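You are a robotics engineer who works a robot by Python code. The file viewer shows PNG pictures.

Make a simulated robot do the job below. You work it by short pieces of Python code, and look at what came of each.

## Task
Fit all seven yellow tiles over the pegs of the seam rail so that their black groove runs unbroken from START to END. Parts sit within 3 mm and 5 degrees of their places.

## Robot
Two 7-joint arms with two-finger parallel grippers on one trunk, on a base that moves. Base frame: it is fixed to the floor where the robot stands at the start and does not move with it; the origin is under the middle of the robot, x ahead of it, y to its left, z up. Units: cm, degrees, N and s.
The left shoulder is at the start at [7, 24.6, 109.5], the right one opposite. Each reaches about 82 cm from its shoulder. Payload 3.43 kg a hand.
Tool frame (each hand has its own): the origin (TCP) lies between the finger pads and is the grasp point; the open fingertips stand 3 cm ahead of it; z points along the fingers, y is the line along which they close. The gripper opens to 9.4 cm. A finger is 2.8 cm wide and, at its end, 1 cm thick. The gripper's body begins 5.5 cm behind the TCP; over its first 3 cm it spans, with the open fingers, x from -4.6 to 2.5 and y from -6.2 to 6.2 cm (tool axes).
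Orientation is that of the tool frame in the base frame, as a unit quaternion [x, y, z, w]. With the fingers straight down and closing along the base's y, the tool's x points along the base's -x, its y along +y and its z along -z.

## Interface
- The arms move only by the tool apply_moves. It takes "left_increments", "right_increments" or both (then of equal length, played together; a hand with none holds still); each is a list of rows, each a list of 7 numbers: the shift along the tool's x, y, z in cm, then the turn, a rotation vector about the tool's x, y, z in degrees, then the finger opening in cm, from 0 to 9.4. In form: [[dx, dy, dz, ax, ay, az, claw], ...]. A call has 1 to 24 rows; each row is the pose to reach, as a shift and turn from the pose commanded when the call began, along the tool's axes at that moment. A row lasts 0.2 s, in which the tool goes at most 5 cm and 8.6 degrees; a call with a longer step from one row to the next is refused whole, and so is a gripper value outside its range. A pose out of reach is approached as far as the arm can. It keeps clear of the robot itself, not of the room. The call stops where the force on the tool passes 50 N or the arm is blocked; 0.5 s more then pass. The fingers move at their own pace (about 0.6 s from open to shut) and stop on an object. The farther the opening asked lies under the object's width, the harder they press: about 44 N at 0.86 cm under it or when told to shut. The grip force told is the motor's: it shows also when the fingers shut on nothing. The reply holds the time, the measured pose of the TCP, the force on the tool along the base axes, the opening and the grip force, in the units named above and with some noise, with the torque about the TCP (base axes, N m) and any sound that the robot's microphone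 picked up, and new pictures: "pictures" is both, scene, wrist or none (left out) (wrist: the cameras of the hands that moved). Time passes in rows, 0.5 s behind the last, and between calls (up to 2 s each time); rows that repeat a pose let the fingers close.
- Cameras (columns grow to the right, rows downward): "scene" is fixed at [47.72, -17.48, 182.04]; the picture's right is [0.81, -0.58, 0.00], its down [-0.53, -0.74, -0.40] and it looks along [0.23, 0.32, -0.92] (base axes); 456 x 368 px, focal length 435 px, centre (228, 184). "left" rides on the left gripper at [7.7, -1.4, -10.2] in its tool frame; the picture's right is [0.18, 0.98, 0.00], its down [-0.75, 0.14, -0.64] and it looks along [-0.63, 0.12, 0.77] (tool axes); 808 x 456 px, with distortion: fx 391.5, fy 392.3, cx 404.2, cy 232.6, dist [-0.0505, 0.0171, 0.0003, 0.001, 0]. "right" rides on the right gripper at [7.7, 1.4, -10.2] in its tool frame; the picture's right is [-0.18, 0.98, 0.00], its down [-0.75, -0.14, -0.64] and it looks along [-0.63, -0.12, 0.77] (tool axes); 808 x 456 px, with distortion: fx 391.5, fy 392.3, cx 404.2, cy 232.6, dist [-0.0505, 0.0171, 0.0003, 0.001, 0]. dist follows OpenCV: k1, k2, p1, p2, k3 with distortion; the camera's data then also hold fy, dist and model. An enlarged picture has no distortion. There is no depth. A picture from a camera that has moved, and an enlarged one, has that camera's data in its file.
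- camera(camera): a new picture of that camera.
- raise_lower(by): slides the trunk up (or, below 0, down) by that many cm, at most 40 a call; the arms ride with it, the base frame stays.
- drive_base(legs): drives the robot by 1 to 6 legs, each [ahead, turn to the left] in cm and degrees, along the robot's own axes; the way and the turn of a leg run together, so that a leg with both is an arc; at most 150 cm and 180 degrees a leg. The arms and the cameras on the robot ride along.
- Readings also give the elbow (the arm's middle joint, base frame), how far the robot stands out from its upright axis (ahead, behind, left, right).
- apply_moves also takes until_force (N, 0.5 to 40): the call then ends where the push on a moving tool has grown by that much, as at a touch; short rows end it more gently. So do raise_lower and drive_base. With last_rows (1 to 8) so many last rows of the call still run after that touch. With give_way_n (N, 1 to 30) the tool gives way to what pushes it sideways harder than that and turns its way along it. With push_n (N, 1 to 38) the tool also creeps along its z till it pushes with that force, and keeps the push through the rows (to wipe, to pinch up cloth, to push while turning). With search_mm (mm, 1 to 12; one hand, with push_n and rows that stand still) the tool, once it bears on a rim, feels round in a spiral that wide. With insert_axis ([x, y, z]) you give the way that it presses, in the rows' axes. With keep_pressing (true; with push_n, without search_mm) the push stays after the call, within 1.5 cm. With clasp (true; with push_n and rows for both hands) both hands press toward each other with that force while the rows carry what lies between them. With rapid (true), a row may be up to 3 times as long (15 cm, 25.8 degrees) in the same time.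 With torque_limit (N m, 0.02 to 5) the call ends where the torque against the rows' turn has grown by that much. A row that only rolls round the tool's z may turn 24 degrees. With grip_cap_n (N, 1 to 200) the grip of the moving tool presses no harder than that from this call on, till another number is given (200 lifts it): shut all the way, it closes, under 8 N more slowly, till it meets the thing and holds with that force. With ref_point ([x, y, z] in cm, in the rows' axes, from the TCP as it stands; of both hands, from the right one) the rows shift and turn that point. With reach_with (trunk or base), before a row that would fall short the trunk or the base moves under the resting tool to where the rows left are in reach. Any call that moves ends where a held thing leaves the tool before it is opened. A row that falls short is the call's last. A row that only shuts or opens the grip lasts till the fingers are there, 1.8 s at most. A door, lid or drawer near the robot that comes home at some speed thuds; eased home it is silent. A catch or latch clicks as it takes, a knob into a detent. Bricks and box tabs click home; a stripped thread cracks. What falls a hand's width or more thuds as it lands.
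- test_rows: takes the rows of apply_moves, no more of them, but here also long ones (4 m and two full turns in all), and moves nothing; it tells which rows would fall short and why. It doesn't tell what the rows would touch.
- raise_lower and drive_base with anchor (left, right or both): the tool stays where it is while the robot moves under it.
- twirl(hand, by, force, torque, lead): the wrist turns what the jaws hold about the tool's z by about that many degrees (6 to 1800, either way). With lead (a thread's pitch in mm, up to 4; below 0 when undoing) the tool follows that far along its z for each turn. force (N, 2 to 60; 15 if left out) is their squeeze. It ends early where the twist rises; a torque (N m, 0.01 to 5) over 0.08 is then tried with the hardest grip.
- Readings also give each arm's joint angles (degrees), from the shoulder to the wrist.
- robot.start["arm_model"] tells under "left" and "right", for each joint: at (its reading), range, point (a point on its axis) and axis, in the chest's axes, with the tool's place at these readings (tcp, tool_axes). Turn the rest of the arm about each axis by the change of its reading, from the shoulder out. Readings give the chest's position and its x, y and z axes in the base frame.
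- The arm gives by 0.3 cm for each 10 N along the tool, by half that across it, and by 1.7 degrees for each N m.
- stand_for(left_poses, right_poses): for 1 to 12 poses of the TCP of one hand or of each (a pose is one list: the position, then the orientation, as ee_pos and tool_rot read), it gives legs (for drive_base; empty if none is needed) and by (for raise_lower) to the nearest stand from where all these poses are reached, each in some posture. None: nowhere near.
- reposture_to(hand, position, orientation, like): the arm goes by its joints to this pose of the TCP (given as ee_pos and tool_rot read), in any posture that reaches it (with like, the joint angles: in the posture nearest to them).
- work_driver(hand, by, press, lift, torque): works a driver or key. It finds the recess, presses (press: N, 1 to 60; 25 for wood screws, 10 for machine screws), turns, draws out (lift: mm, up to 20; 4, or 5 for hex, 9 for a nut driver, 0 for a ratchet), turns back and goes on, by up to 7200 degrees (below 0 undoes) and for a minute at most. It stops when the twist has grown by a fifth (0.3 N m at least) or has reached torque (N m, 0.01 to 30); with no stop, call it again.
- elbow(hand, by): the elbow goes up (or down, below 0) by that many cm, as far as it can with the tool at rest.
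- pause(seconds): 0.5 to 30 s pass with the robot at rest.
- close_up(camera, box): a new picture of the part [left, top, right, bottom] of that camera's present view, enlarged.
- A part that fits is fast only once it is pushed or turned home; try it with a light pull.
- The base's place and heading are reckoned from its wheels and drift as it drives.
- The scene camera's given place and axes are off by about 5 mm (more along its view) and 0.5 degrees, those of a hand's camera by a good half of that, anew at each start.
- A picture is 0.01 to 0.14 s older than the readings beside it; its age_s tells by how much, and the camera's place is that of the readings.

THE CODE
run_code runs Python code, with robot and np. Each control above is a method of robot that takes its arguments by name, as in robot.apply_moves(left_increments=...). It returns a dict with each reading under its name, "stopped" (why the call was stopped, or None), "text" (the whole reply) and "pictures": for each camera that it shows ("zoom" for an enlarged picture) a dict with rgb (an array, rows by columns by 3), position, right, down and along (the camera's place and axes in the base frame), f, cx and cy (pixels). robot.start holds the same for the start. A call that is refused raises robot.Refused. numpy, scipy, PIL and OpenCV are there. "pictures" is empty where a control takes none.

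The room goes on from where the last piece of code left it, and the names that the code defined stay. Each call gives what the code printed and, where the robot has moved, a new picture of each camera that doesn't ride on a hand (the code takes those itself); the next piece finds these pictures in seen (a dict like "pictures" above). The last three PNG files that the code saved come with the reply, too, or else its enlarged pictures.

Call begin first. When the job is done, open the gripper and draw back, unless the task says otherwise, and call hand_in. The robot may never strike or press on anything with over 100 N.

Request:
begin()

```text
The code runs in /workdir/runs/start0.
t: 0.0
left_ee_pos: [39.09, 23.01, 108.02]
left_tool_rot: [0.0, 1.0, 0.0, 0.0]
left_contact_force: [-0.8, -0.1, -0.8]
left_wrist_torque: [0.01, 0.0, 0.03]
left_width: 9.38
left_finger_force: 0.0
left_joint angles: [160.9, 53.5, 42.7, 120.0, 95.0, 106.0, -164.8]
left_elbow: [15.4, 46.76, 126.53]
right_ee_pos: [34.33, -10.25, 116.57]
right_tool_rot: [0.0, 1.0, 0.0, 0.0]
right_contact_force: [-0.9, 0.3, -0.2]
right_wrist_torque: [0.0, 0.0, -0.01]
right_width: 9.39
right_finger_force: 0.1
right_joint angles: [150.0, 38.0, 72.4, 111.0, 101.0, 116.8, -151.3]
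right_elbow: [20.27, -40.21, 130.39]
trunk travel left (down, up): [-67.5, 16.5]
robot x, y, heading: [-0.04, 0.14, 0.3]
stands out: [44.4, 27.2, 54.6, 47.2]
chest position: [-0.01, 0.02, 109.44]
chest axes: [[1.0, 0.0, -0.0001], [0.0, 1.0, -0.0001], [0.0001, 0.0001, 1.0]]
at 0 s; pictures: scene
```

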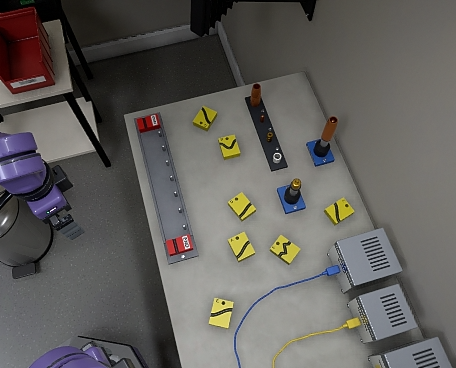

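```python
import json
from PIL import Image
print(robot.start.keys())
for k,v in robot.start.items():
    if k not in('pictures','text'): print(k,v)
p=robot.start['pictures']['scene']
print({k:v for k,v in p.items() if k!='rgb'})
r=robot.close_up(camera='scene',box=[110,90,270,280])
Image.fromarray(r['pictures']['zoom']['rgb']).save('a.png')
print(r['pictures']['zoom']['rgb'].shape)
r=robot.close_up(camera='scene',box=[190,170,370,340])
Image.fromarray(r['pictures']['zoom']['rgb']).save('b.png')
```

```text
dict_keys(['stopped', 'text', 't', 'left_ee_pos', 'left_tool_rot', 'left_contact_force', 'left_wrist_torque', 'left_width', 'left_finger_force', 'left_joint angles', 'left_elbow', 'right_ee_pos', 'right_tool_rot', 'right_contact_force', 'right_wrist_torque', 'right_width', 'right_finger_force', 'right_joint angles', 'right_elbow', 'trunk travel left (down, up)', 'robot x, y, heading', 'stands out', 'chest position', 'chest axes', 'pictures', 'arm_model'])
stopped None
t 0.0
left_ee_pos [39.09, 23.01, 108.02]
left_tool_rot [0.0, 1.0, 0.0, 0.0]
left_contact_force [-0.8, -0.1, -0.8]
left_wrist_torque [0.01, 0.0, 0.03]
left_width 9.38
left_finger_force 0.0
left_joint angles [160.9, 53.5, 42.7, 120.0, 95.0, 106.0, -164.8]
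left_elbow [15.4, 46.76, 126.53]
right_ee_pos [34.33, -10.25, 116.57]
right_tool_rot [0.0, 1.0, 0.0, 0.0]
right_contact_force [-0.9, 0.3, -0.2]
right_wrist_torque [0.0, 0.0, -0.01]
right_width 9.39
right_finger_force 0.1
right_joint angles [150.0, 38.0, 72.4, 111.0, 101.0, 116.8, -151.3]
right_elbow [20.27, -40.21, 130.39]
trunk travel left (down, up) [-67.5, 16.5]
robot x, y, heading [-0.04, 0.14, 0.3]
stands out [44.4, 27.2, 54.6, 47.2]
chest position [-0.01, 0.02, 109.44]
chest axes [[1.0, 0.0, -0.0001], [0.0, 1.0, -0.0001], [0.0001, 0.0001, 1.0]]
arm_model {'left': {'at': [160.87, 53.52, 42.65, 120.0, 95.04, 105.97, -164.83], 'range': [[-66.0, 170.0], [-23.0, 147.0], [-147.0, 147.0], [2.0, 144.0], [-164.0, 164.0], [-164.0, 164.0], [-172.0, 172.0]], 'point': [[6.99, 17.7, 0.01], [6.99, 24.62, 0.01], [8.68, 31.61, 4.89], [15.22, 46.71, 17.09], [24.07, 40.14, 18.47], [39.05, 23.06, 17.47], [39.05, 23.06, 11.97]], 'axis': [[0.0, -1.0, -0.0001], [-0.9448, 0.0, 0.3276], [-0.1948, -0.804, -0.5618], [0.4465, 0.4373, -0.7807], [-0.6589, 0.7509, 0.0438], [0.2266, 0.8357, 0.5003], [-0.0002, -0.0001, 1.0]], 'slides': [False, False, False, False, False, False, False], 'tcp': [39.06, 23.06, -1.53], 'tool_axes': [[-1.0, 0.0, -0.0002], [0.0, 1.0, 0.0001], [0.0002, 0.0001, -1.0]]}, 'right': {'at': [149.98, 38.01, 72.4, 110.98, 101.01, 116.84, -151.32], 'range': [[-66.0, 170.0], [-23.0, 147.0], [-147.0, 147.0], [2.0, 144.0], [-164.0, 164.0], [-164.0, 164.0], [-172.0, 172.0]], 'point': [[6.99, -17.71, 0.01], [6.99, -24.63, 0.01], [10.41, -29.98, 5.93], [20.05, -40.24, 20.82], [25.77, -31.28, 24.04], [34.35, -10.32, 26.07], [34.35, -10.31, 20.57]], 'axis': [[0.0, -1.0, -0.0001], [0.8659, 0.0, -0.5001], [0.3941, -0.6158, 0.6823], [-0.7323, 0.2381, 0.6379], [0.3774, 0.9217, 0.0892], [-0.4141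, 0.7606, -0.5], [0.0008, 0.0006, -1.0]], 'slides': [False, False, False, False, False, False, False], 'tcp': [34.37, -10.3, 7.07], 'tool_axes': [[-1.0, 0.0015, -0.0008], [0.0015, 1.0, 0.0006], [0.0008, 0.0006, -1.0]]}}
{'position': array([ 47.72, -17.48, 182.04]), 'right': array([ 0.8122, -0.5834,  0.    ]), 'down': array([-0.5349, -0.7446, -0.3993]), 'along': array([ 0.2329,  0.3243, -0.9168]), 'f': 434.6, 'cx': 228.0, 'cy': 184.0, 'age_s': 0.134}
(368, 456, 3)
at 0 s; pictures: a.png, b.png
```

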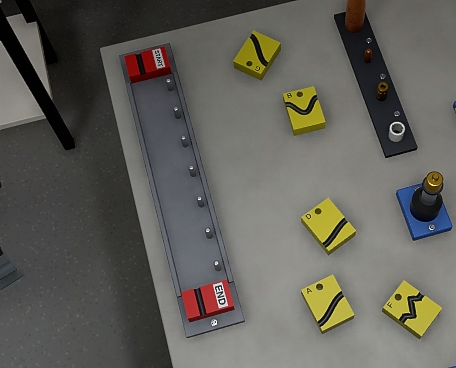

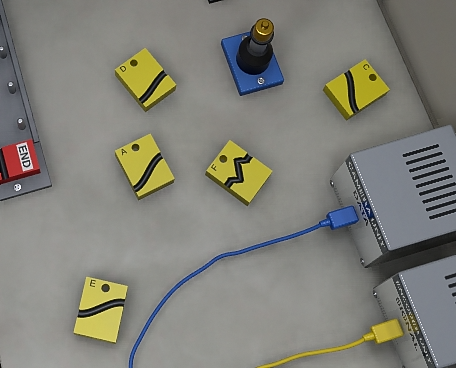

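```python
def save(pic,name): Image.fromarray(pic['rgb']).save(name)
rl=robot.camera(camera='left'); rr=robot.camera(camera='right')
print(rl['text'])
print({k:v for k,v in rl['pictures']['left'].items() if k!='rgb'})
save(rl['pictures']['left'],'a.png'); save(rr['pictures']['right'],'b.png')
r=robot.close_up(camera='scene',box=[125,105,200,166])
save(r['pictures']['zoom'],'c.png')
print({k:v for k,v in r['pictures']['zoom'].items() if k!='rgb'})
```

```text
taken
{'position': array([ 31.46,  21.57, 118.19]), 'right': array([-1.847e-01,  9.828e-01,  4.000e-04]), 'down': array([0.7533, 0.1412, 0.6424]), 'along': array([ 0.6312,  0.1189, -0.7664]), 'f': 391.5, 'cx': 404.2, 'cy': 232.6, 'fy': 392.3, 'dist': array([-0.0505,  0.0171,  0.0003,  0.001 ,  0.    ]), 'model': 'radial', 'age_s': 0.121}
{'position': array([ 47.72, -17.48, 182.04]), 'right': array([ 0.8122, -0.5834,  0.    ]), 'down': array([-0.5349, -0.7446, -0.3993]), 'along': array([ 0.2329,  0.3243, -0.9168]), 'f': 2621.8, 'cx': 623.1, 'cy': 476.6, 'age_s': 0.134}
at 0 s; pictures: a.png, b.png, c.png
```

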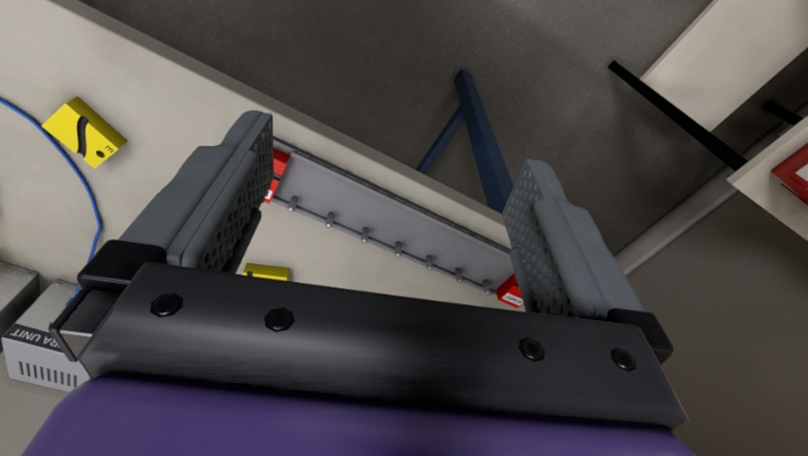

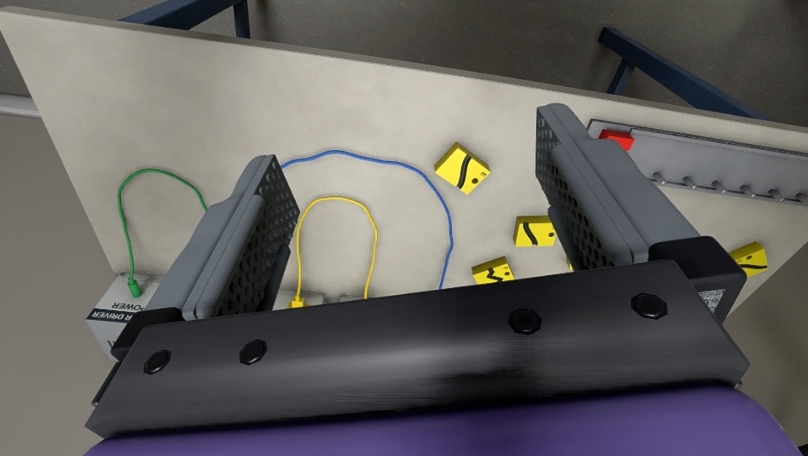

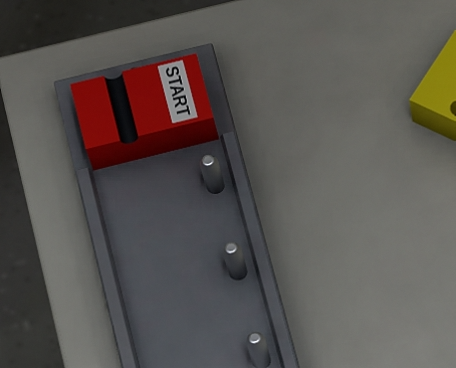

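```python
import cv2
from scipy.spatial.transform import Rotation as Rot
def ray(p,u,v):
    if 'dist' in p and p.get('dist') is not None:
        K=np.array([[p['f'],0,p['cx']],[0,p.get('fy',p['f']),p['cy']],[0,0,1]])
        x,y=cv2.undistortPoints(np.array([[[u,v]]],float),K,np.array(p['dist']))[0,0]
    else:
        x=(u-p['cx'])/p['f']; y=(v-p['cy'])/p.get('fy',p['f'])
    d=np.array(p['right'])*x+np.array(p['down'])*y+np.array(p['along'])
    return np.array(p['position'],float), d/np.linalg.norm(d)
def onz(p,u,v,z):
    o,d=ray(p,u,v); return o+d*(z-o[2])/d[2]
def tri(obs):
    A=np.zeros((3,3));b=np.zeros(3);rs=[]
    for p,u,v in obs:
        o,d=ray(p,u,v);M=np.eye(3)-np.outer(d,d);A+=M;b+=M@o;rs.append((o,M))
    X=np.linalg.solve(A,b)
    return X,[round(float(np.linalg.norm(M@(X-o))),2) for o,M in rs]
def proj(p,X):
    X=np.atleast_2d(X)-np.array(p['position'])
    z=X@np.array(p['along']);x=X@np.array(p['right'])/z;y=X@np.array(p['down'])/z
    if p.get('dist') is not None:
        k1,k2,p1,p2,k3=p['dist'];r2=x*x+y*y;f=1+k1*r2+k2*r2**2+k3*r2**3
        x,y=x*f+2*p1*x*y+p2*(r2+2*x*x), y*f+p1*(r2+2*y*y)+2*p2*x*y
    return np.stack([p['f']*x+p['cx'],p.get('fy',p['f'])*y+p['cy']],1)
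S=robot.start['pictures']['scene'];PL=rl['pictures']['left'];PR=rr['pictures']['right']
np.set_printoptions(precision=2,suppress=True)
print(tri([(S,225,303),(PL,100,154),(PR,475,181)]))
print(tri([(PL,100,154),(PR,475,181)]))
X,_=tri([(S,225,303),(PL,100,154),(PR,475,181)])
for n,(u,v) in dict(G=(204,118),B=(230,146),D=(242,206),A=(241,246),F=(285,249),C=(339,210),E=(222,312),START=(149,122),END=(180,244),peg1=(162,133),peg7=(185,226),corner1=(125,115),corner2=(304,71),edge=(178,367),unit=(335,243),tool1=(292,200),tool2=(320,153)).items():
    print(n,onz(S,u,v,X[2]))
```

```text
(array([55.45, -5.27, 83.44]), [0.25, 0.09, 0.29])
(array([55.19, -5.03, 83.82]), [0.08, 0.08])
G [78.73 36.6  83.44]
B [79.41 25.76 83.44]
D [72.13 10.7  83.44]
A [66.04  2.83 83.44]
F [73.91 -3.71 83.44]
C [90.52 -3.78 83.44]
E [53.83 -6.7  83.44]
START [66.25 44.05 83.44]
END [54.76 11.53 83.44]
peg1 [67.25 39.22 83.44]
peg7 [58.13 14.52 83.44]
corner1 [62.2  49.62 83.44]
corner2 [110.06  32.96  83.44]
edge [ 39.92 -10.4   83.44]
unit [84.3  -9.4  83.44]
tool1 [82.95  4.85 83.44]
tool2 [96.89 10.7  83.44]
at 0 s; pictures: none, as the robot has not moved
```

```python
def zoom(cam,u,v,w,h=None):
    if cam=='scene': h=w*368/456
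    else: h=w*456/808
    r=robot.close_up(camera=cam,box=[u-w/2,v-h/2,u+w/2,v+h/2])
    return r['pictures']['zoom']
tp=dict(G=(204,118),B=(230,146),D=(242,206),A=(241,246),F=(285,249),C=(339,210),E=(222,312),START=(149,122),END=(180,244))
Z0={n:zoom('scene',u,v,60) for n,(u,v) in tp.items()}
def rect(p,c,ang,z,w,h,s=40):
    # top view on plane z; image right = direction ang, image up = ang+90
    a=np.radians(ang);ex=np.array([np.cos(a),np.sin(a),0]);ey=np.array([-np.sin(a),np.cos(a),0])
    W,H=int(w*s),int(h*s)
    uu,vv=np.meshgrid((np.arange(W)-(W-1)/2)/s,-(np.arange(H)-(H-1)/2)/s)
    X=np.array([c[0],c[1],z])+uu[...,None]*ex+vv[...,None]*ey
    q=proj(p,X.reshape(-1,3)).reshape(H,W,2).astype(np.float32)
    return cv2.remap(p['rgb'],q[...,0],q[...,1],cv2.INTER_CUBIC)
ims=[Z0[n]['rgb'] for n in tp]
Image.fromarray(np.vstack([np.hstack(ims[i:i+3]) for i in (0,3,6)])).save('a.png')
Zr=[zoom('scene',u,v,60) for u,v in [(155,140),(167,185),(178,230)]]
Image.fromarray(np.hstack([z['rgb'] for z in Zr])).save('b.png')
```

```text
at 0 s; pictures: a.png, b.png
```

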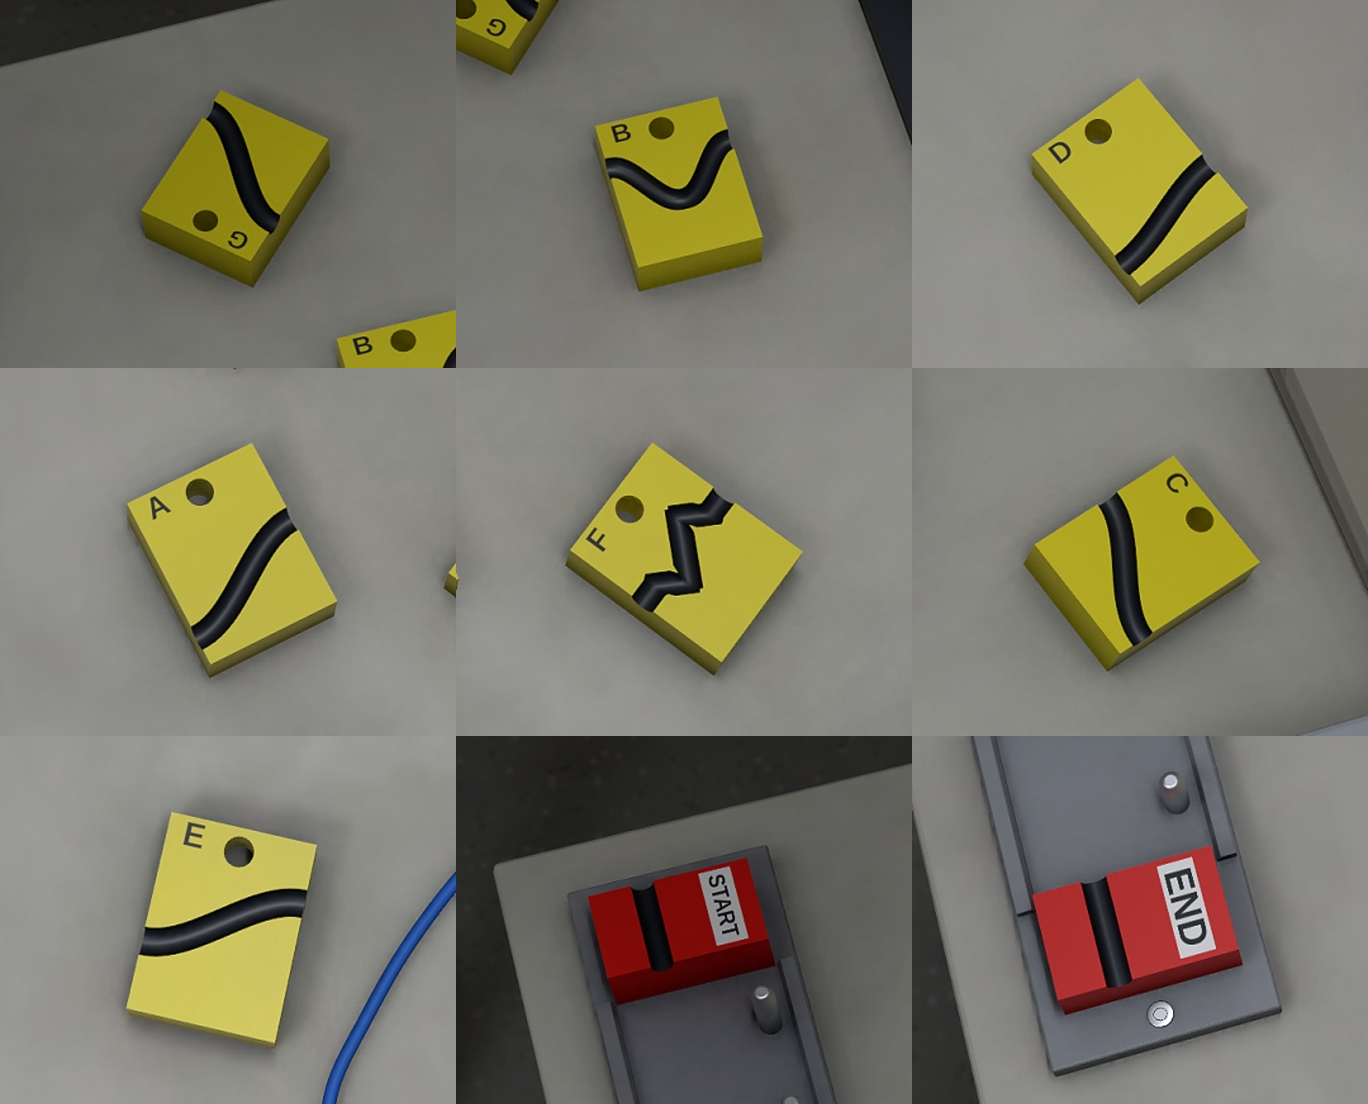

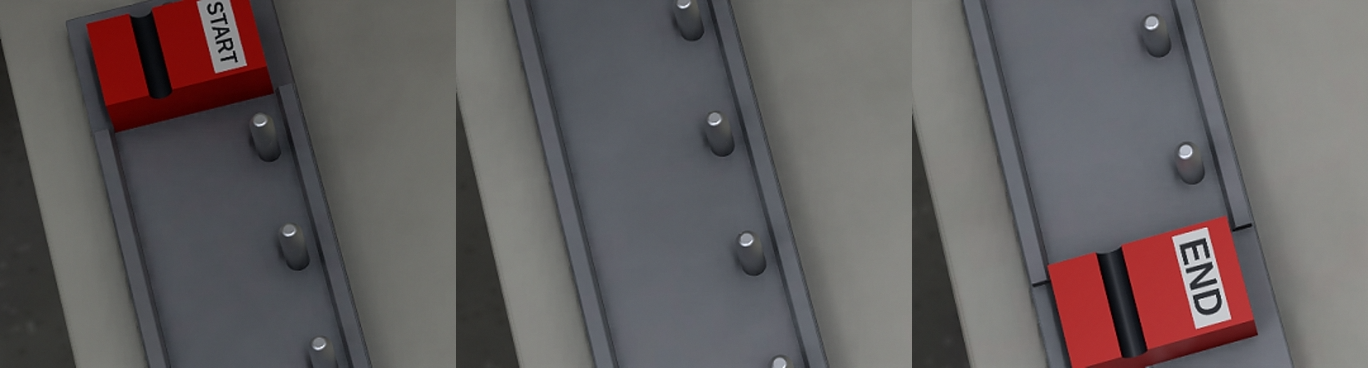

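```python
off={n:((i%3)*456,(i//3)*368) for i,n in enumerate(tp)}
cor=dict(G=[(252,262),(142,210),(220,90),(329,140)],B=[(595,125),(718,97),(763,236),(638,267)],D=[(1032,155),(1138,78),(1248,209),(1140,287)],
A=[(127,503),(252,443),(336,602),(211,664)],F=[(569,551),(653,443),(802,551),(720,662)],C=[(1173,456),(1260,562),(1120,654),(1035,546)],E=[(171,812),(317,845),(276,1043),(127,1009)],
START=[(747,858),(769,940),(610,978),(588,895)],END=[(1213,846),(1242,950),(1060,1000),(1032,894)])
ZT=83.6
T0={};ims=[]
for n,c in cor.items():
    P=np.array([onz(Z0[n],u-off[n][0],v-off[n][1],ZT) for u,v in c])
    ex=(P[1]-P[0]+P[2]-P[3])/2;ey=(P[0]-P[3]+P[1]-P[2])/2
    ang=np.degrees(np.arctan2(ey[1],ey[0]));ang2=np.degrees(np.arctan2(ex[1],ex[0]))+90
    T0[n]=(P.mean(0),ang)
    print(n,P.mean(0),'w %.2f l %.2f up-dir %.1f %.1f'%(np.linalg.norm(ex),np.linalg.norm(ey),ang,ang2))
    im=rect(Z0[n],P.mean(0),ang-90,ZT,5.6,7,50).copy()
    for k in range(-3,4):
        cv2.line(im,(0,175-50*k),(10,175-50*k),(255,0,0),1);cv2.line(im,(270,175-50*k),(280,175-50*k),(255,0,0),1)
    ims.append(im)
ims.append(np.zeros_like(ims[0]))
Image.fromarray(np.vstack([np.hstack(ims[:5]),np.hstack(ims[5:])])).save('a.png')
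```

```text
G [79.11 36.66 83.6 ] w 4.38 l 5.57 up-dir -153.5 206.0
B [79.28 25.91 83.6 ] w 4.34 l 5.59 up-dir 69.7 69.4
D [72.12 10.74 83.6 ] w 4.33 l 5.62 up-dir 91.7 91.8
A [66.09  2.74 83.6 ] w 4.30 l 5.62 up-dir 80.8 80.8
F [73.94 -3.74 83.6 ] w 4.37 l 5.57 up-dir 106.4 105.9
C [90.59 -3.98 83.6 ] w 4.30 l 5.62 up-dir -2.7 -2.5
E [53.61 -6.77 83.6 ] w 4.35 l 5.62 up-dir 42.1 42.0
START [66.12 44.15 83.6 ] w 3.48 l 5.61 up-dir -20.0 -18.9
END [54.63 11.48 83.6 ] w 3.46 l 5.71 up-dir -20.0 -18.5
at 0 s; pictures: a.png
```

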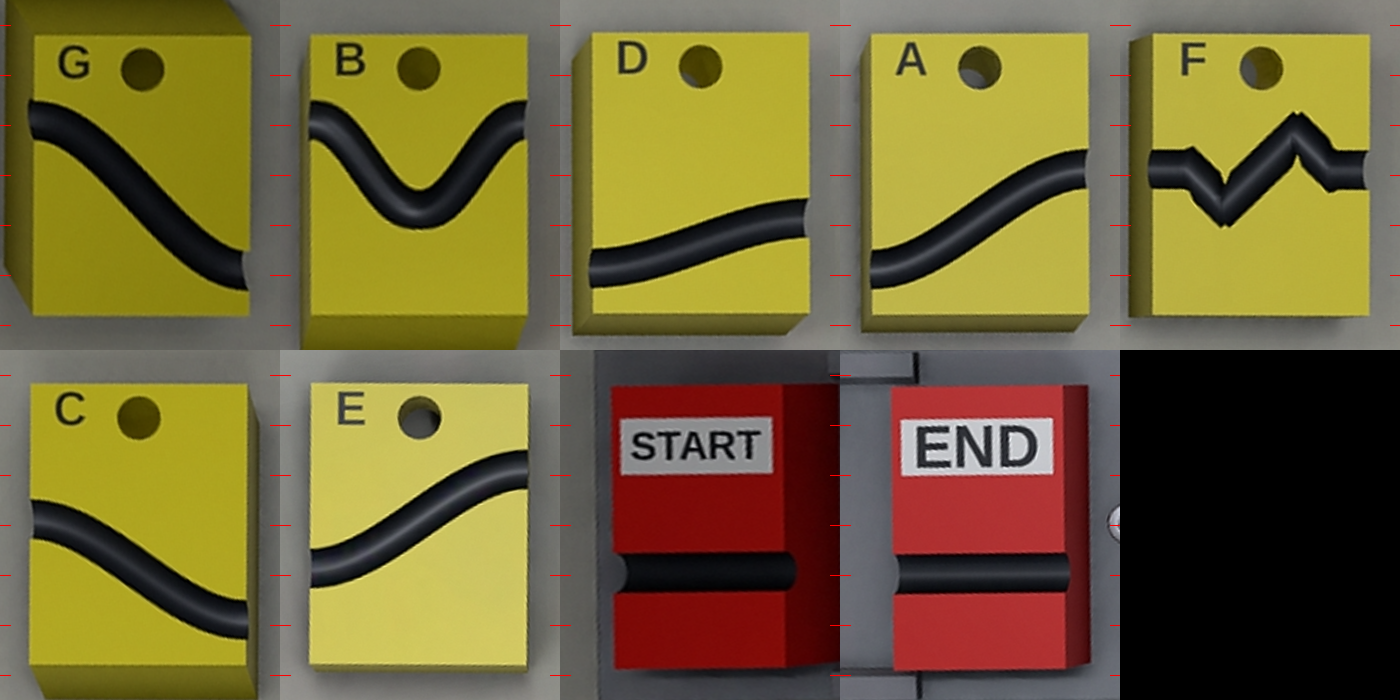

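```python
a0=np.radians(-19.4);N=np.array([np.cos(a0),np.sin(a0),0]);TT=np.array([-np.sin(a0),np.cos(a0),0])
def nt(X): return np.array([X@N,X@TT,X[2]])
for n,(u,v,z) in dict(sk1=(217,28,0),sk2=(239,85,0),sk3=(150,46,0),far1=(304,71,81.8),far2=(375,225,81.8),near1=(125,115,81.8),near2=(178,367,81.8),can=(50,240,0),cart=(103,167,0),cart2=(72,90,70)).items():
    X=onz(S,u,v,z);print(n,X,nt(X))
for n,(p,u,v,z) in dict(leg=(PR,604,30,0),legb=(PR,700,95,0),leg2=(PR,100,25,0),c=(PR,2,10,81.8),legL=(PL,462,72,0),legL2=(PL,498,210,0)).items():
    X=onz(p,u,v,z);print(n,X,nt(X))
def quat(psi): return (Rot.from_euler('z',psi,degrees=True)*Rot.from_quat([0,1,0,0])).as_quat()
poses=[]
for n in 'EBGAFCD':
    c,a=T0[n];poses.append([c[0],c[1],85.6]+list(quat(a+90)))
poses+= [[64.8,40.3,86]+list(quat(70.6)),[56,15.3,86]+list(quat(70.6))]
print(robot.stand_for(left_poses=[[float(x) for x in p] for p in poses])['text'])
z1=zoom('scene',330,190,150);z2=zoom('scene',270,120,130);z3=zoom('scene',60,300,160)
Image.fromarray(np.hstack([z1['rgb'],z2['rgb'],z3['rgb']])).save('a.png')
```

```text
sk1 [142.88 125.23   0.  ] [ 93.18 165.58   0.  ]
sk2 [130.45  88.14   0.  ] [ 93.77 126.46   0.  ]
sk3 [106.94 135.86   0.  ] [ 55.74 163.66   0.  ]
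far1 [111.1  33.8  81.8] [93.56 68.78 81.8 ]
far2 [ 95.73 -11.52  81.8 ] [94.12 20.93 81.8 ]
near1 [62.44 50.74 81.8 ] [42.04 68.6  81.8 ]
near2 [ 39.79 -10.28  81.8 ] [40.95  3.52 81.8 ]
can [16.01 70.38  0.  ] [-8.28 71.7   0.  ]
cart [51.8  87.81  0.  ] [ 19.7  100.03   0.  ]
cart2 [55.42 76.26 70.  ] [26.94 90.33 70.  ]
leg [64.33 44.66  0.  ] [45.84 63.49  0.  ]
legb [90.36 79.1   0.  ] [ 58.96 104.62   0.  ]
leg2 [  34.44 -103.23    0.  ] [ 66.77 -85.93   0.  ]
c [ 26.19 -51.51  81.8 ] [ 41.81 -39.88  81.8 ]
legL [64.96 45.26  0.  ] [46.24 64.27  0.  ]
legL2 [111.39  72.58   0.  ] [ 80.95 105.46   0.  ]
legs: [[0.0, -33.7], [27.04, 0.0], [0.0, 18.7]]
by: 10.0
Traceback (most recent call last):
  File "code6", line 14, in <module>
    z1=zoom('scene',330,190,150);z2=zoom('scene',270,120,130);z3=zoom('scene',60,300,160)
                                                                 ~~~~^^^^^^^^^^^^^^^^^^^^
  File "code4", line 5, in zoom
    r=robot.close_up(camera=cam,box=[u-w/2,v-h/2,u+w/2,v+h/2])
Refused: -20.0 is not a number from 0 to 456
at 0 s; pictures: scene, 020_zoom.png, 021_zoom.png
```

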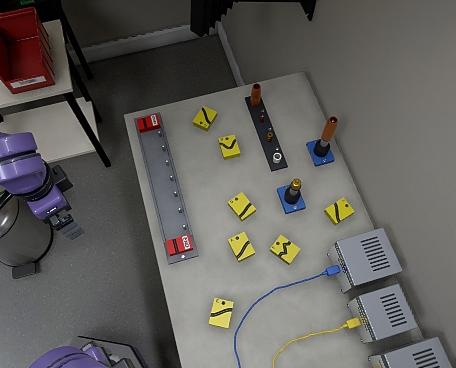

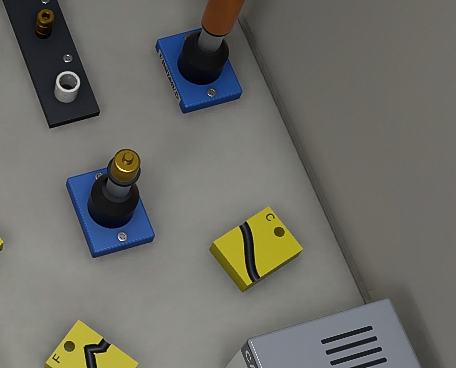

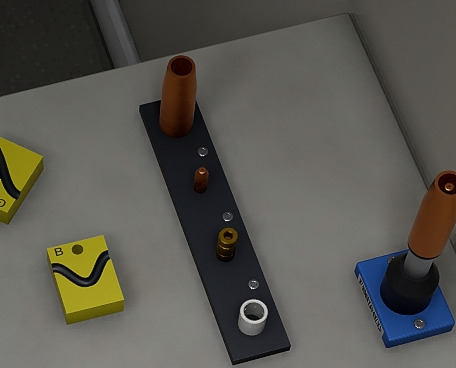

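```python
ST={'r':robot.start}
def upd(r):
    if 'left_ee_pos' in r: ST['r']=r
    return r
def pose(h='left',r=None):
    r=r or ST['r'];return np.array(r[h+'_ee_pos'],float),Rot.from_quat(r[h+'_tool_rot'])
def Rpsi(psi,tilt=0): return Rot.from_euler('z',psi,degrees=True)*Rot.from_quat([0,1,0,0])*Rot.from_euler('y',tilt,degrees=True)
def yaw(R):
    y=R.apply([0,1,0]);return (np.degrees(np.arctan2(y[1],y[0]))-90)%360
W={'left':9.4,'right':9.4}
def mkrows(h,P,R,w,step,astep,start=None):
    p0,R0=start or pose(h)
    d=R0.inv().apply(np.array(P,float)-p0);rv=(R0.inv()*R).as_rotvec(degrees=True)
    n=max(1,int(np.ceil(max(np.linalg.norm(d)/step,np.linalg.norm(rv)/astep))))
    return [[float(x) for x in list(d*k/n)+list(rv*k/n)]+[float(w)] for k in range(1,n+1)]
def status(h='left'):
    r=ST['r'];p,R=pose(h)
    print(h,'t',r['t'],'pos',p,'yaw %.1f'%yaw(R),'z-axis',np.round(R.apply([0,0,1]),3).tolist(),'w',r[h+'_width'],'grip',r[h+'_finger_force'],'F',r[h+'_contact_force'],'q',r[h+'_joint angles'],'stopped',r['stopped'])
def go(P=None,R=None,w=None,h='left',step=3.0,astep=7.0,hold=0,quiet=False,**kw):
    if w is not None: W[h]=w
    p0,R0=pose(h)
    P=p0 if P is None else np.array(P,float);R=R0 if R is None else R
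    while True:
        rows=mkrows(h,P,R,W[h],step,astep)
        last=len(rows)+hold<=24
        rows=rows+[rows[-1]]*hold if last else rows[:20]
        r=upd(robot.apply_moves(**{h+'_increments':rows},**kw))
        if r['stopped'] or last: break
    if not quiet or r['stopped']: status(h)
    return r
def cam(h='left'): return robot.camera(camera=h)['pictures'][h]
go([36,23,110],Rpsi(90))
go([36,20,110],Rpsi(180))
print(ST['r']['text'])
p=cam();save(p,'a.png');PB=p
```

```text
left t 3.2 pos [ 36.03  23.04 109.86] yaw 90.0 z-axis [0.0, 0.003, -1.0] w 9.38 grip 0.0 F [0.9, 0.2, -0.2] q [154.2, 61.4, 57.0, 123.5, 86.1, 119.5, -75.1] stopped None
left t 6.4 pos [ 35.9   20.01 110.02] yaw 180.1 z-axis [-0.0, 0.002, -1.0] w 9.38 grip 0.0 F [-1.0, -1.1, -0.4] q [149.1, 57.2, 62.9, 123.2, 88.8, 116.8, 21.0] stopped None
t: 6.4
left_ee_pos: [35.9, 20.01, 110.02]
left_tool_rot: [1.0, 0.001, 0.0, -0.001]
left_contact_force: [-1.0, -1.1, -0.4]
left_wrist_torque: [0.07, -0.01, 0.01]
left_width: 9.38
left_finger_force: 0.0
left_joint angles: [149.1, 57.2, 62.9, 123.2, 88.8, 116.8, 21.0]
left_elbow: [17.62, 47.6, 124.41]
right_ee_pos: [34.35, -10.25, 116.56]
right_tool_rot: [0.0, 1.0, 0.0, 0.0]
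right_contact_force: [0.9, 0.4, 0.3]
right_wrist_torque: [-0.01, -0.02, 0.0]
right_width: 9.39
right_finger_force: 0.1
right_joint angles: [149.8, 38.1, 72.4, 111.2, 101.0, 116.6, -151.1]
right_elbow: [20.1, -40.27, 130.56]
left joints allow a turn about the tool's z of: [190.0, -150.0]
trunk travel left (down, up): [-67.5, 16.5]
robot x, y, heading: [-0.04, 0.14, 0.3]
stands out: [46.3, 27.2, 54.8, 47.2]
chest position: [-0.01, -0.0, 109.59]
chest axes: [[1.0, 0.0, -0.0001], [0.0, 1.0, 0.0], [0.0001, 0.0, 1.0]]
at 6 s; pictures: scene, a.png
```

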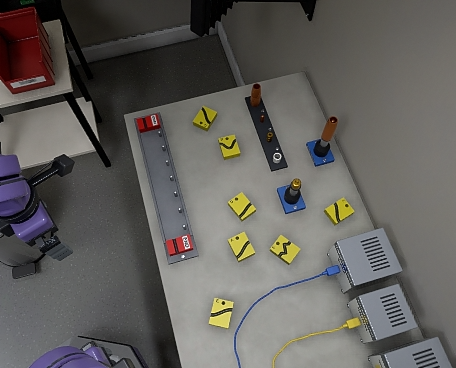

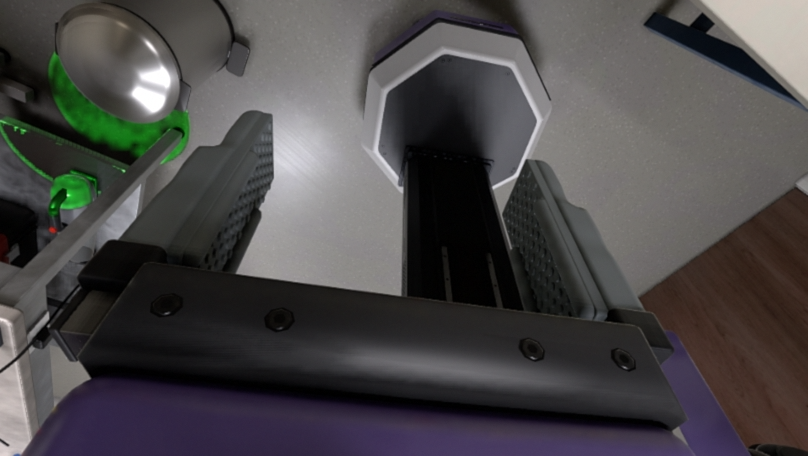

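```python
go([30,-32,116],Rpsi(0),h='right')
go([38,20,110],Rpsi(90))
go([38,20,110],Rpsi(10))
r=upd(robot.raise_lower(by=4));status()
r=upd(robot.drive_base(legs=[[0,-19.7],[21,0]]));print(r['text'])
save(cam(),'a.png')
```

```text
right t 8.3 pos [ 31.36 -23.96 116.05] yaw 0.0 z-axis [0.0, 0.002, -1.0] w 9.39 grip 0.1 F [0.3, -0.6, -0.3] q [168.9, 62.2, 54.5, 122.8, 88.6, 132.0, -172.7] stopped None
left t 11.4 pos [ 38.2   19.87 110.04] yaw 89.9 z-axis [0.001, -0.001, -1.0] w 9.38 grip 0.1 F [0.2, -0.5, -0.5] q [148.2, 54.7, 61.4, 119.1, 88.9, 115.2, -70.9] stopped None
left t 14.3 pos [ 37.83  20.09 109.97] yaw 10.0 z-axis [-0.002, -0.004, -1.0] w 9.38 grip 0.2 F [0.1, 0.7, -0.1] q [149.0, 55.0, 60.6, 119.4, 89.3, 115.2, -151.1] stopped None
left t 15.4 pos [ 37.91  20.29 114.01] yaw 10.0 z-axis [-0.002, -0.004, -1.0] w 9.38 grip 0.0 F [0.1, -0.5, -0.1] q [148.7, 55.0, 61.2, 119.1, 89.0, 115.8, -151.4] stopped None
t: 18.9
left_ee_pos: [62.21, -0.76, 114.19]
left_tool_rot: [0.083, 0.997, -0.003, -0.001]
left_contact_force: [-0.4, 0.0, 0.4]
left_wrist_torque: [0.01, -0.02, -0.01]
left_width: 9.38
left_finger_force: 0.0
left_joint angles: [148.7, 54.9, 61.2, 119.0, 89.0, 115.9, -151.5]
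left_elbow: [52.35, 30.76, 128.82]
right_ee_pos: [41.24, -40.3, 120.1]
right_tool_rot: [0.173, 0.985, 0.003, 0.004]
right_contact_force: [0.4, 0.9, 0.2]
right_wrist_torque: [0.03, -0.03, 0.03]
right_width: 9.39
right_finger_force: 0.1
right_joint angles: [169.7, 62.2, 54.0, 122.6, 88.9, 131.9, -172.4]
right_elbow: [14.35, -57.33, 128.45]
trunk travel left (down, up): [-71.3, 12.7]
robot x, y, heading: [19.67, -6.83, -19.4]
stands out: [43.4, 27.2, 54.3, 56.7]
chest position: [19.74, -7.09, 113.41]
chest axes: [[0.9426, -0.334, 0.0008], [0.334, 0.9426, 0.0], [-0.0007, 0.0003, 1.0]]
at 19 s; pictures: scene, a.png
```

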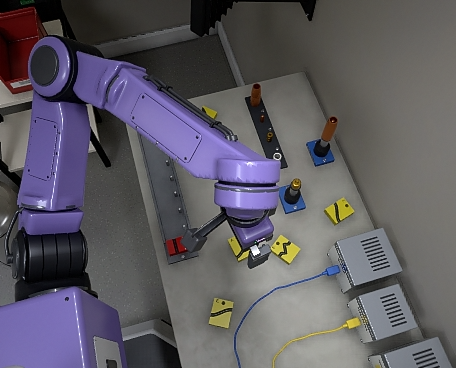

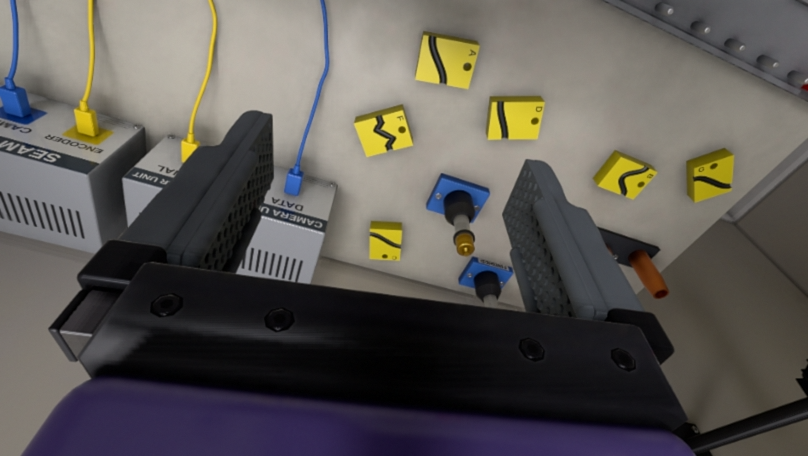

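```python
P1=cam()
for n,(a,b) in dict(torch1=((297,183),(465,249)),unitFL=((337,241),(325,231)),unitBL=((383,228),(311,283)),nozzle=((257,86),(660,294)),holeC=((347,206),(385,256)),holeA=((237,239),(468,67)),holeG=((201,123),(716,167))).items():
    X,e=tri([(S,*a),(P1,*b)]);print(n,X,nt(X),e)
z=zoom('left',448,60,135);save(z,'a.png');print({k:v for k,v in z.items() if k!='rgb'},z['rgb'].shape)
z=zoom('left',386,240,200);save(z,'b.png')
z=zoom('scene',240,215,130);save(z,'c.png')
```

```text
torch1 [83.49  5.89 91.98] [76.79 33.29 91.98] [0.41, 0.41]
unitFL [82.63 -9.66 90.17] [81.15 18.34 90.17] [0.26, 0.26]
unitBL [ 94.07 -13.26  87.64] [93.13 18.74 87.64] [0.24, 0.24]
nozzle [92.74 33.12 90.35] [76.47 62.05 90.35] [0.38, 0.38]
holeC [93.4  -3.56 82.61] [89.27 27.67 82.61] [0.5, 0.5]
holeA [66.82  5.5  81.85] [61.2  27.38 81.85] [0.46, 0.46]
holeG [76.13 34.55 86.11] [60.33 57.88 86.11] [0.35, 0.35]
{'position': array([ 54.43,  -0.88, 124.27]), 'right': array([-0.02,  1.  , -0.  ]), 'down': array([0.77, 0.02, 0.64]), 'along': array([ 0.64,  0.01, -0.77]), 'f': 2263.8, 'cx': 146.9, 'cy': 1236.2, 'age_s': 0.139} (455, 808, 3)
at 19 s; pictures: a.png, b.png, c.png
```

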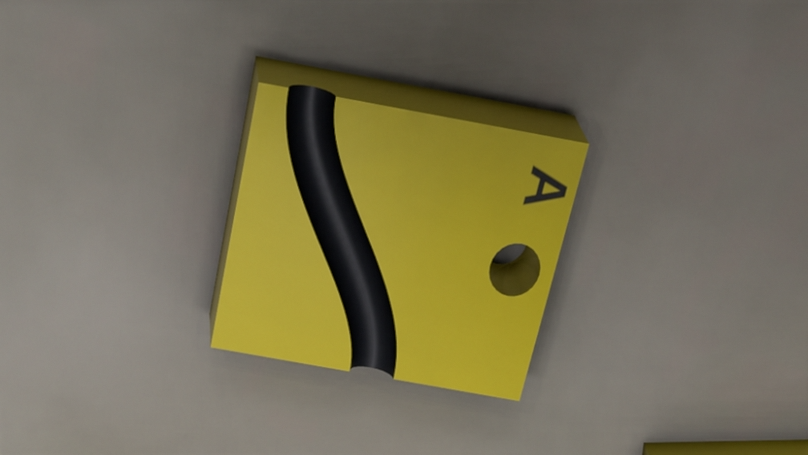

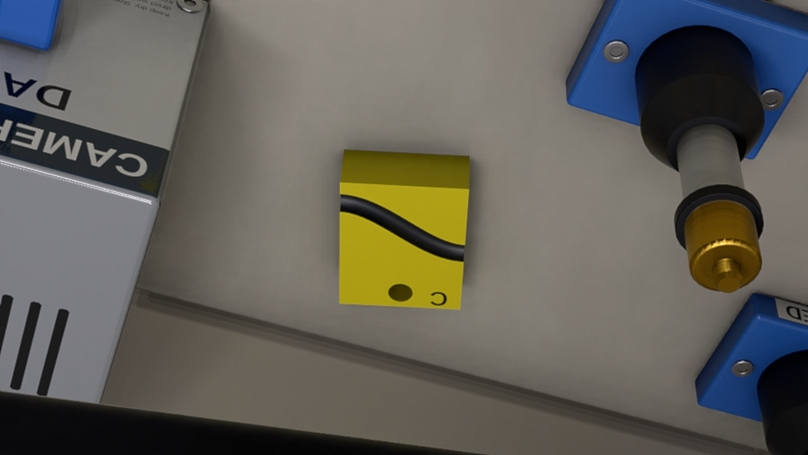

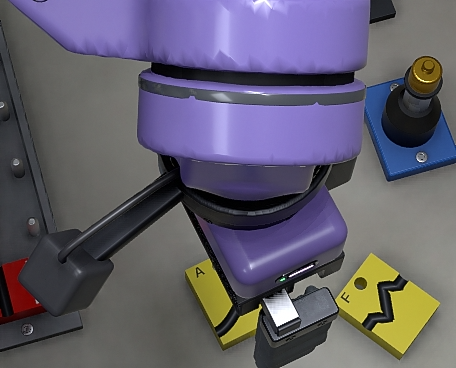

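```python
ps=[robot.camera(camera='left') for _ in range(6)]
print(ps[0].keys())
print(np.array([p['pictures']['left']['position'] for p in ps]));print(np.round(np.array([p['pictures']['left']['along'] for p in ps]),4).tolist())
rs=[upd(robot.pause(seconds=0.5)) for _ in range(5)]
for r in rs: print(r['t'],r['left_ee_pos'],r['left_tool_rot'],r['left_contact_force'],r['robot x, y, heading'])
ps=[robot.camera(camera='left') for _ in range(2)]
print(np.array([p['pictures']['left']['position'] for p in ps]));print(np.round(np.array([p['pictures']['left']['along'] for p in ps]),4).tolist())
p,R=pose();pc=ps[-1]['pictures']['left']
print(np.round(R.inv().apply(pc['position']-p),3).tolist(),[np.round(R.inv().apply(pc[k]),4).tolist() for k in('right','down','along')])
```

```text
dict_keys(['stopped', 'text', 'taken', 'pictures'])
[[ 54.43  -0.88 124.27]
 [ 54.43  -0.88 124.27]
 [ 54.43  -0.88 124.27]
 [ 54.43  -0.88 124.27]
 [ 54.43  -0.88 124.27]
 [ 54.43  -0.88 124.27]]
[[0.6408, 0.0089, -0.7677], [0.6408, 0.0089, -0.7677], [0.6408, 0.0089, -0.7677], [0.6408, 0.0089, -0.7677], [0.6408, 0.0089, -0.7677], [0.6408, 0.0089, -0.7677]]
19.4 [62.26, -0.78, 114.17] [0.083, 0.997, -0.003, -0.001] [0.4, -0.2, -0.6] [19.67, -6.83, -19.4]
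19.9 [62.23, -0.85, 113.96] [0.083, 0.997, -0.003, -0.001] [0.5, 0.2, 0.5] [19.67, -6.83, -19.4]
20.4 [62.24, -0.85, 113.95] [0.083, 0.997, -0.003, -0.001] [0.5, 0.6, 0.8] [19.67, -6.83, -19.4]
20.9 [62.24, -0.85, 113.95] [0.083, 0.997, -0.003, -0.001] [0.2, 0.5, 0.4] [19.67, -6.83, -19.4]
21.4 [62.24, -0.85, 113.95] [0.083, 0.997, -0.003, -0.001] [-0.5, -0.3, 0.0] [19.67, -6.83, -19.4]
[[ 54.58  -0.89 124.26]
 [ 54.58  -0.89 124.26]]
[[0.6386, 0.0105, -0.7695], [0.6386, 0.0105, -0.7695]]
[7.563, -1.369, -10.29] [[0.1833, 0.983, -0.0044], [-0.7553, 0.1379, -0.6407], [-0.6292, 0.1207, 0.7678]]
at 21 s; pictures: scene
```

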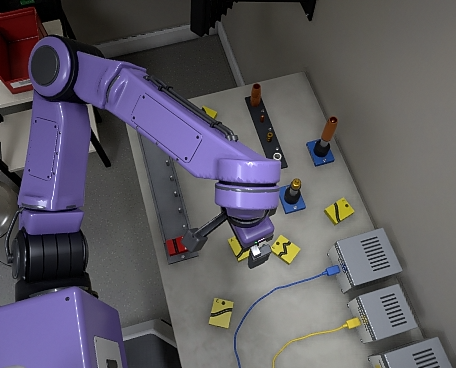

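```python
CMD={}
def sync(h='left'):
    p,R=pose(h);CMD[h]=[p,R,1]
def blend(h='left'):
    p,R=pose(h);c=CMD[h];c[2]=min(c[2]+1,8);g=1/c[2]
    if np.linalg.norm(p-c[0])>0.8 or (c[1].inv()*R).magnitude()>np.radians(2): print('!! off',p-c[0],(c[1].inv()*R).as_rotvec(degrees=True));sync(h);return
    c[0]=c[0]+g*(p-c[0]);c[1]=c[1]*Rot.from_rotvec(g*(c[1].inv()*R).as_rotvec())
def go(P=None,R=None,w=None,h='left',step=3.0,astep=7.0,hold=0,quiet=False,mix=True,**kw):
    if w is not None: W[h]=w
    p0,R0,_=CMD[h]
    P=p0.copy() if P is None else np.array(P,float);R=R0 if R is None else R
    while True:
        p0,R0,_=CMD[h]
        rows=mkrows(h,P,R,W[h],step,astep,start=(p0,R0))
        last=len(rows)+hold<=24
        rows=rows+[rows[-1]]*hold if last else rows[:20]
        r=upd(robot.apply_moves(**{h+'_increments':rows},**kw))
        if r['stopped']: sync(h);break
        CMD[h][0]=p0+R0.apply(rows[-1][:3]);CMD[h][1]=R0*Rot.from_rotvec(rows[-1][3:6],degrees=True)
        if last:
            if mix: blend(h)
            break
    if not quiet or r['stopped']: status(h)
    return r
sync();sync('right')
TW,TL,TH=4.33,5.6,1.8
def Rz(a): return Rot.from_euler('z',a,degrees=True)
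# tile frame: origin top centre, +y toward the hole, z up
def tile_corners(dims=None):
    w,l,h=dims or (TW,TL,TH)
    t=np.array([[-w/2,l/2,0],[w/2,l/2,0],[w/2,-l/2,0],[-w/2,-l/2,0]]);return np.vstack([t,t-[0,0,h]])
def tile_world(c,up,dims=None): return Rz(up-90).apply(tile_corners(dims))+c
def zoom_pts(X,camn='left',pic=None,margin=25):
    pic=pic or cam(camn);q=proj(pic,X);H_,W_=pic['rgb'].shape[:2]
    lo=q.min(0)-margin;hi=q.max(0)+margin
    w=min(max(hi[0]-lo[0],(hi[1]-lo[1])*W_/H_,W_/6),W_);h=w*H_/W_;c=(lo+hi)/2
    l=float(np.clip(c[0]-w/2,0,W_-w));t=float(np.clip(c[1]-h/2,0,H_-h))
    return robot.close_up(camera=camn,box=[l,t,min(l+w,W_),min(t+h,H_)])['pictures']['zoom']
VIEWS=[]
def look(c,psi,z,back=0):
    R=Rpsi(psi);hh=z+10.2-83.6
    P=np.array([c[0],c[1],z])+R.apply([hh*0.45-7.7+back,0,0]);return P,R
cA=T0['A'][0]
for psi,z in [(20,101),(70,101),(120,101)]:
    P,R=look(cA,psi,z);go(P,R,hold=2);p=cam()
    zz=zoom_pts(tile_world(*T0['A']),pic=p);VIEWS.append(dict(cmd=(P,R),meas=pose(),full=p,z=zz))
Image.fromarray(np.vstack([np.hstack([v['full']['rgb'][:455],v['z']['rgb'][:455]]) for v in VIEWS])).save('a.png')
```

```text
left t 23.0 pos [ 61.73   1.12 101.04] yaw 20.1 z-axis [-0.004, -0.001, -1.0] w 9.38 grip 0.0 F [0.2, 0.4, 0.4] q [138.1, 64.0, 53.2, 132.9, 79.0, 99.8, -110.1] stopped None
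left t 25.2 pos [ 64.46  -1.61 101.06] yaw 70.2 z-axis [-0.003, 0.005, -1.0] w 9.38 grip 0.0 F [-1.0, 0.3, -0.1] q [132.6, 56.6, 56.9, 125.1, 80.8, 97.6, -60.0] stopped None
left t 27.5 pos [ 68.45  -1.36 100.98] yaw 120.0 z-axis [0.004, -0.0, -1.0] w 9.38 grip 0.0 F [0.5, 0.2, 0.0] q [129.9, 55.4, 57.1, 117.7, 79.6, 98.0, -16.1] stopped None
at 27 s; pictures: scene, a.png
```

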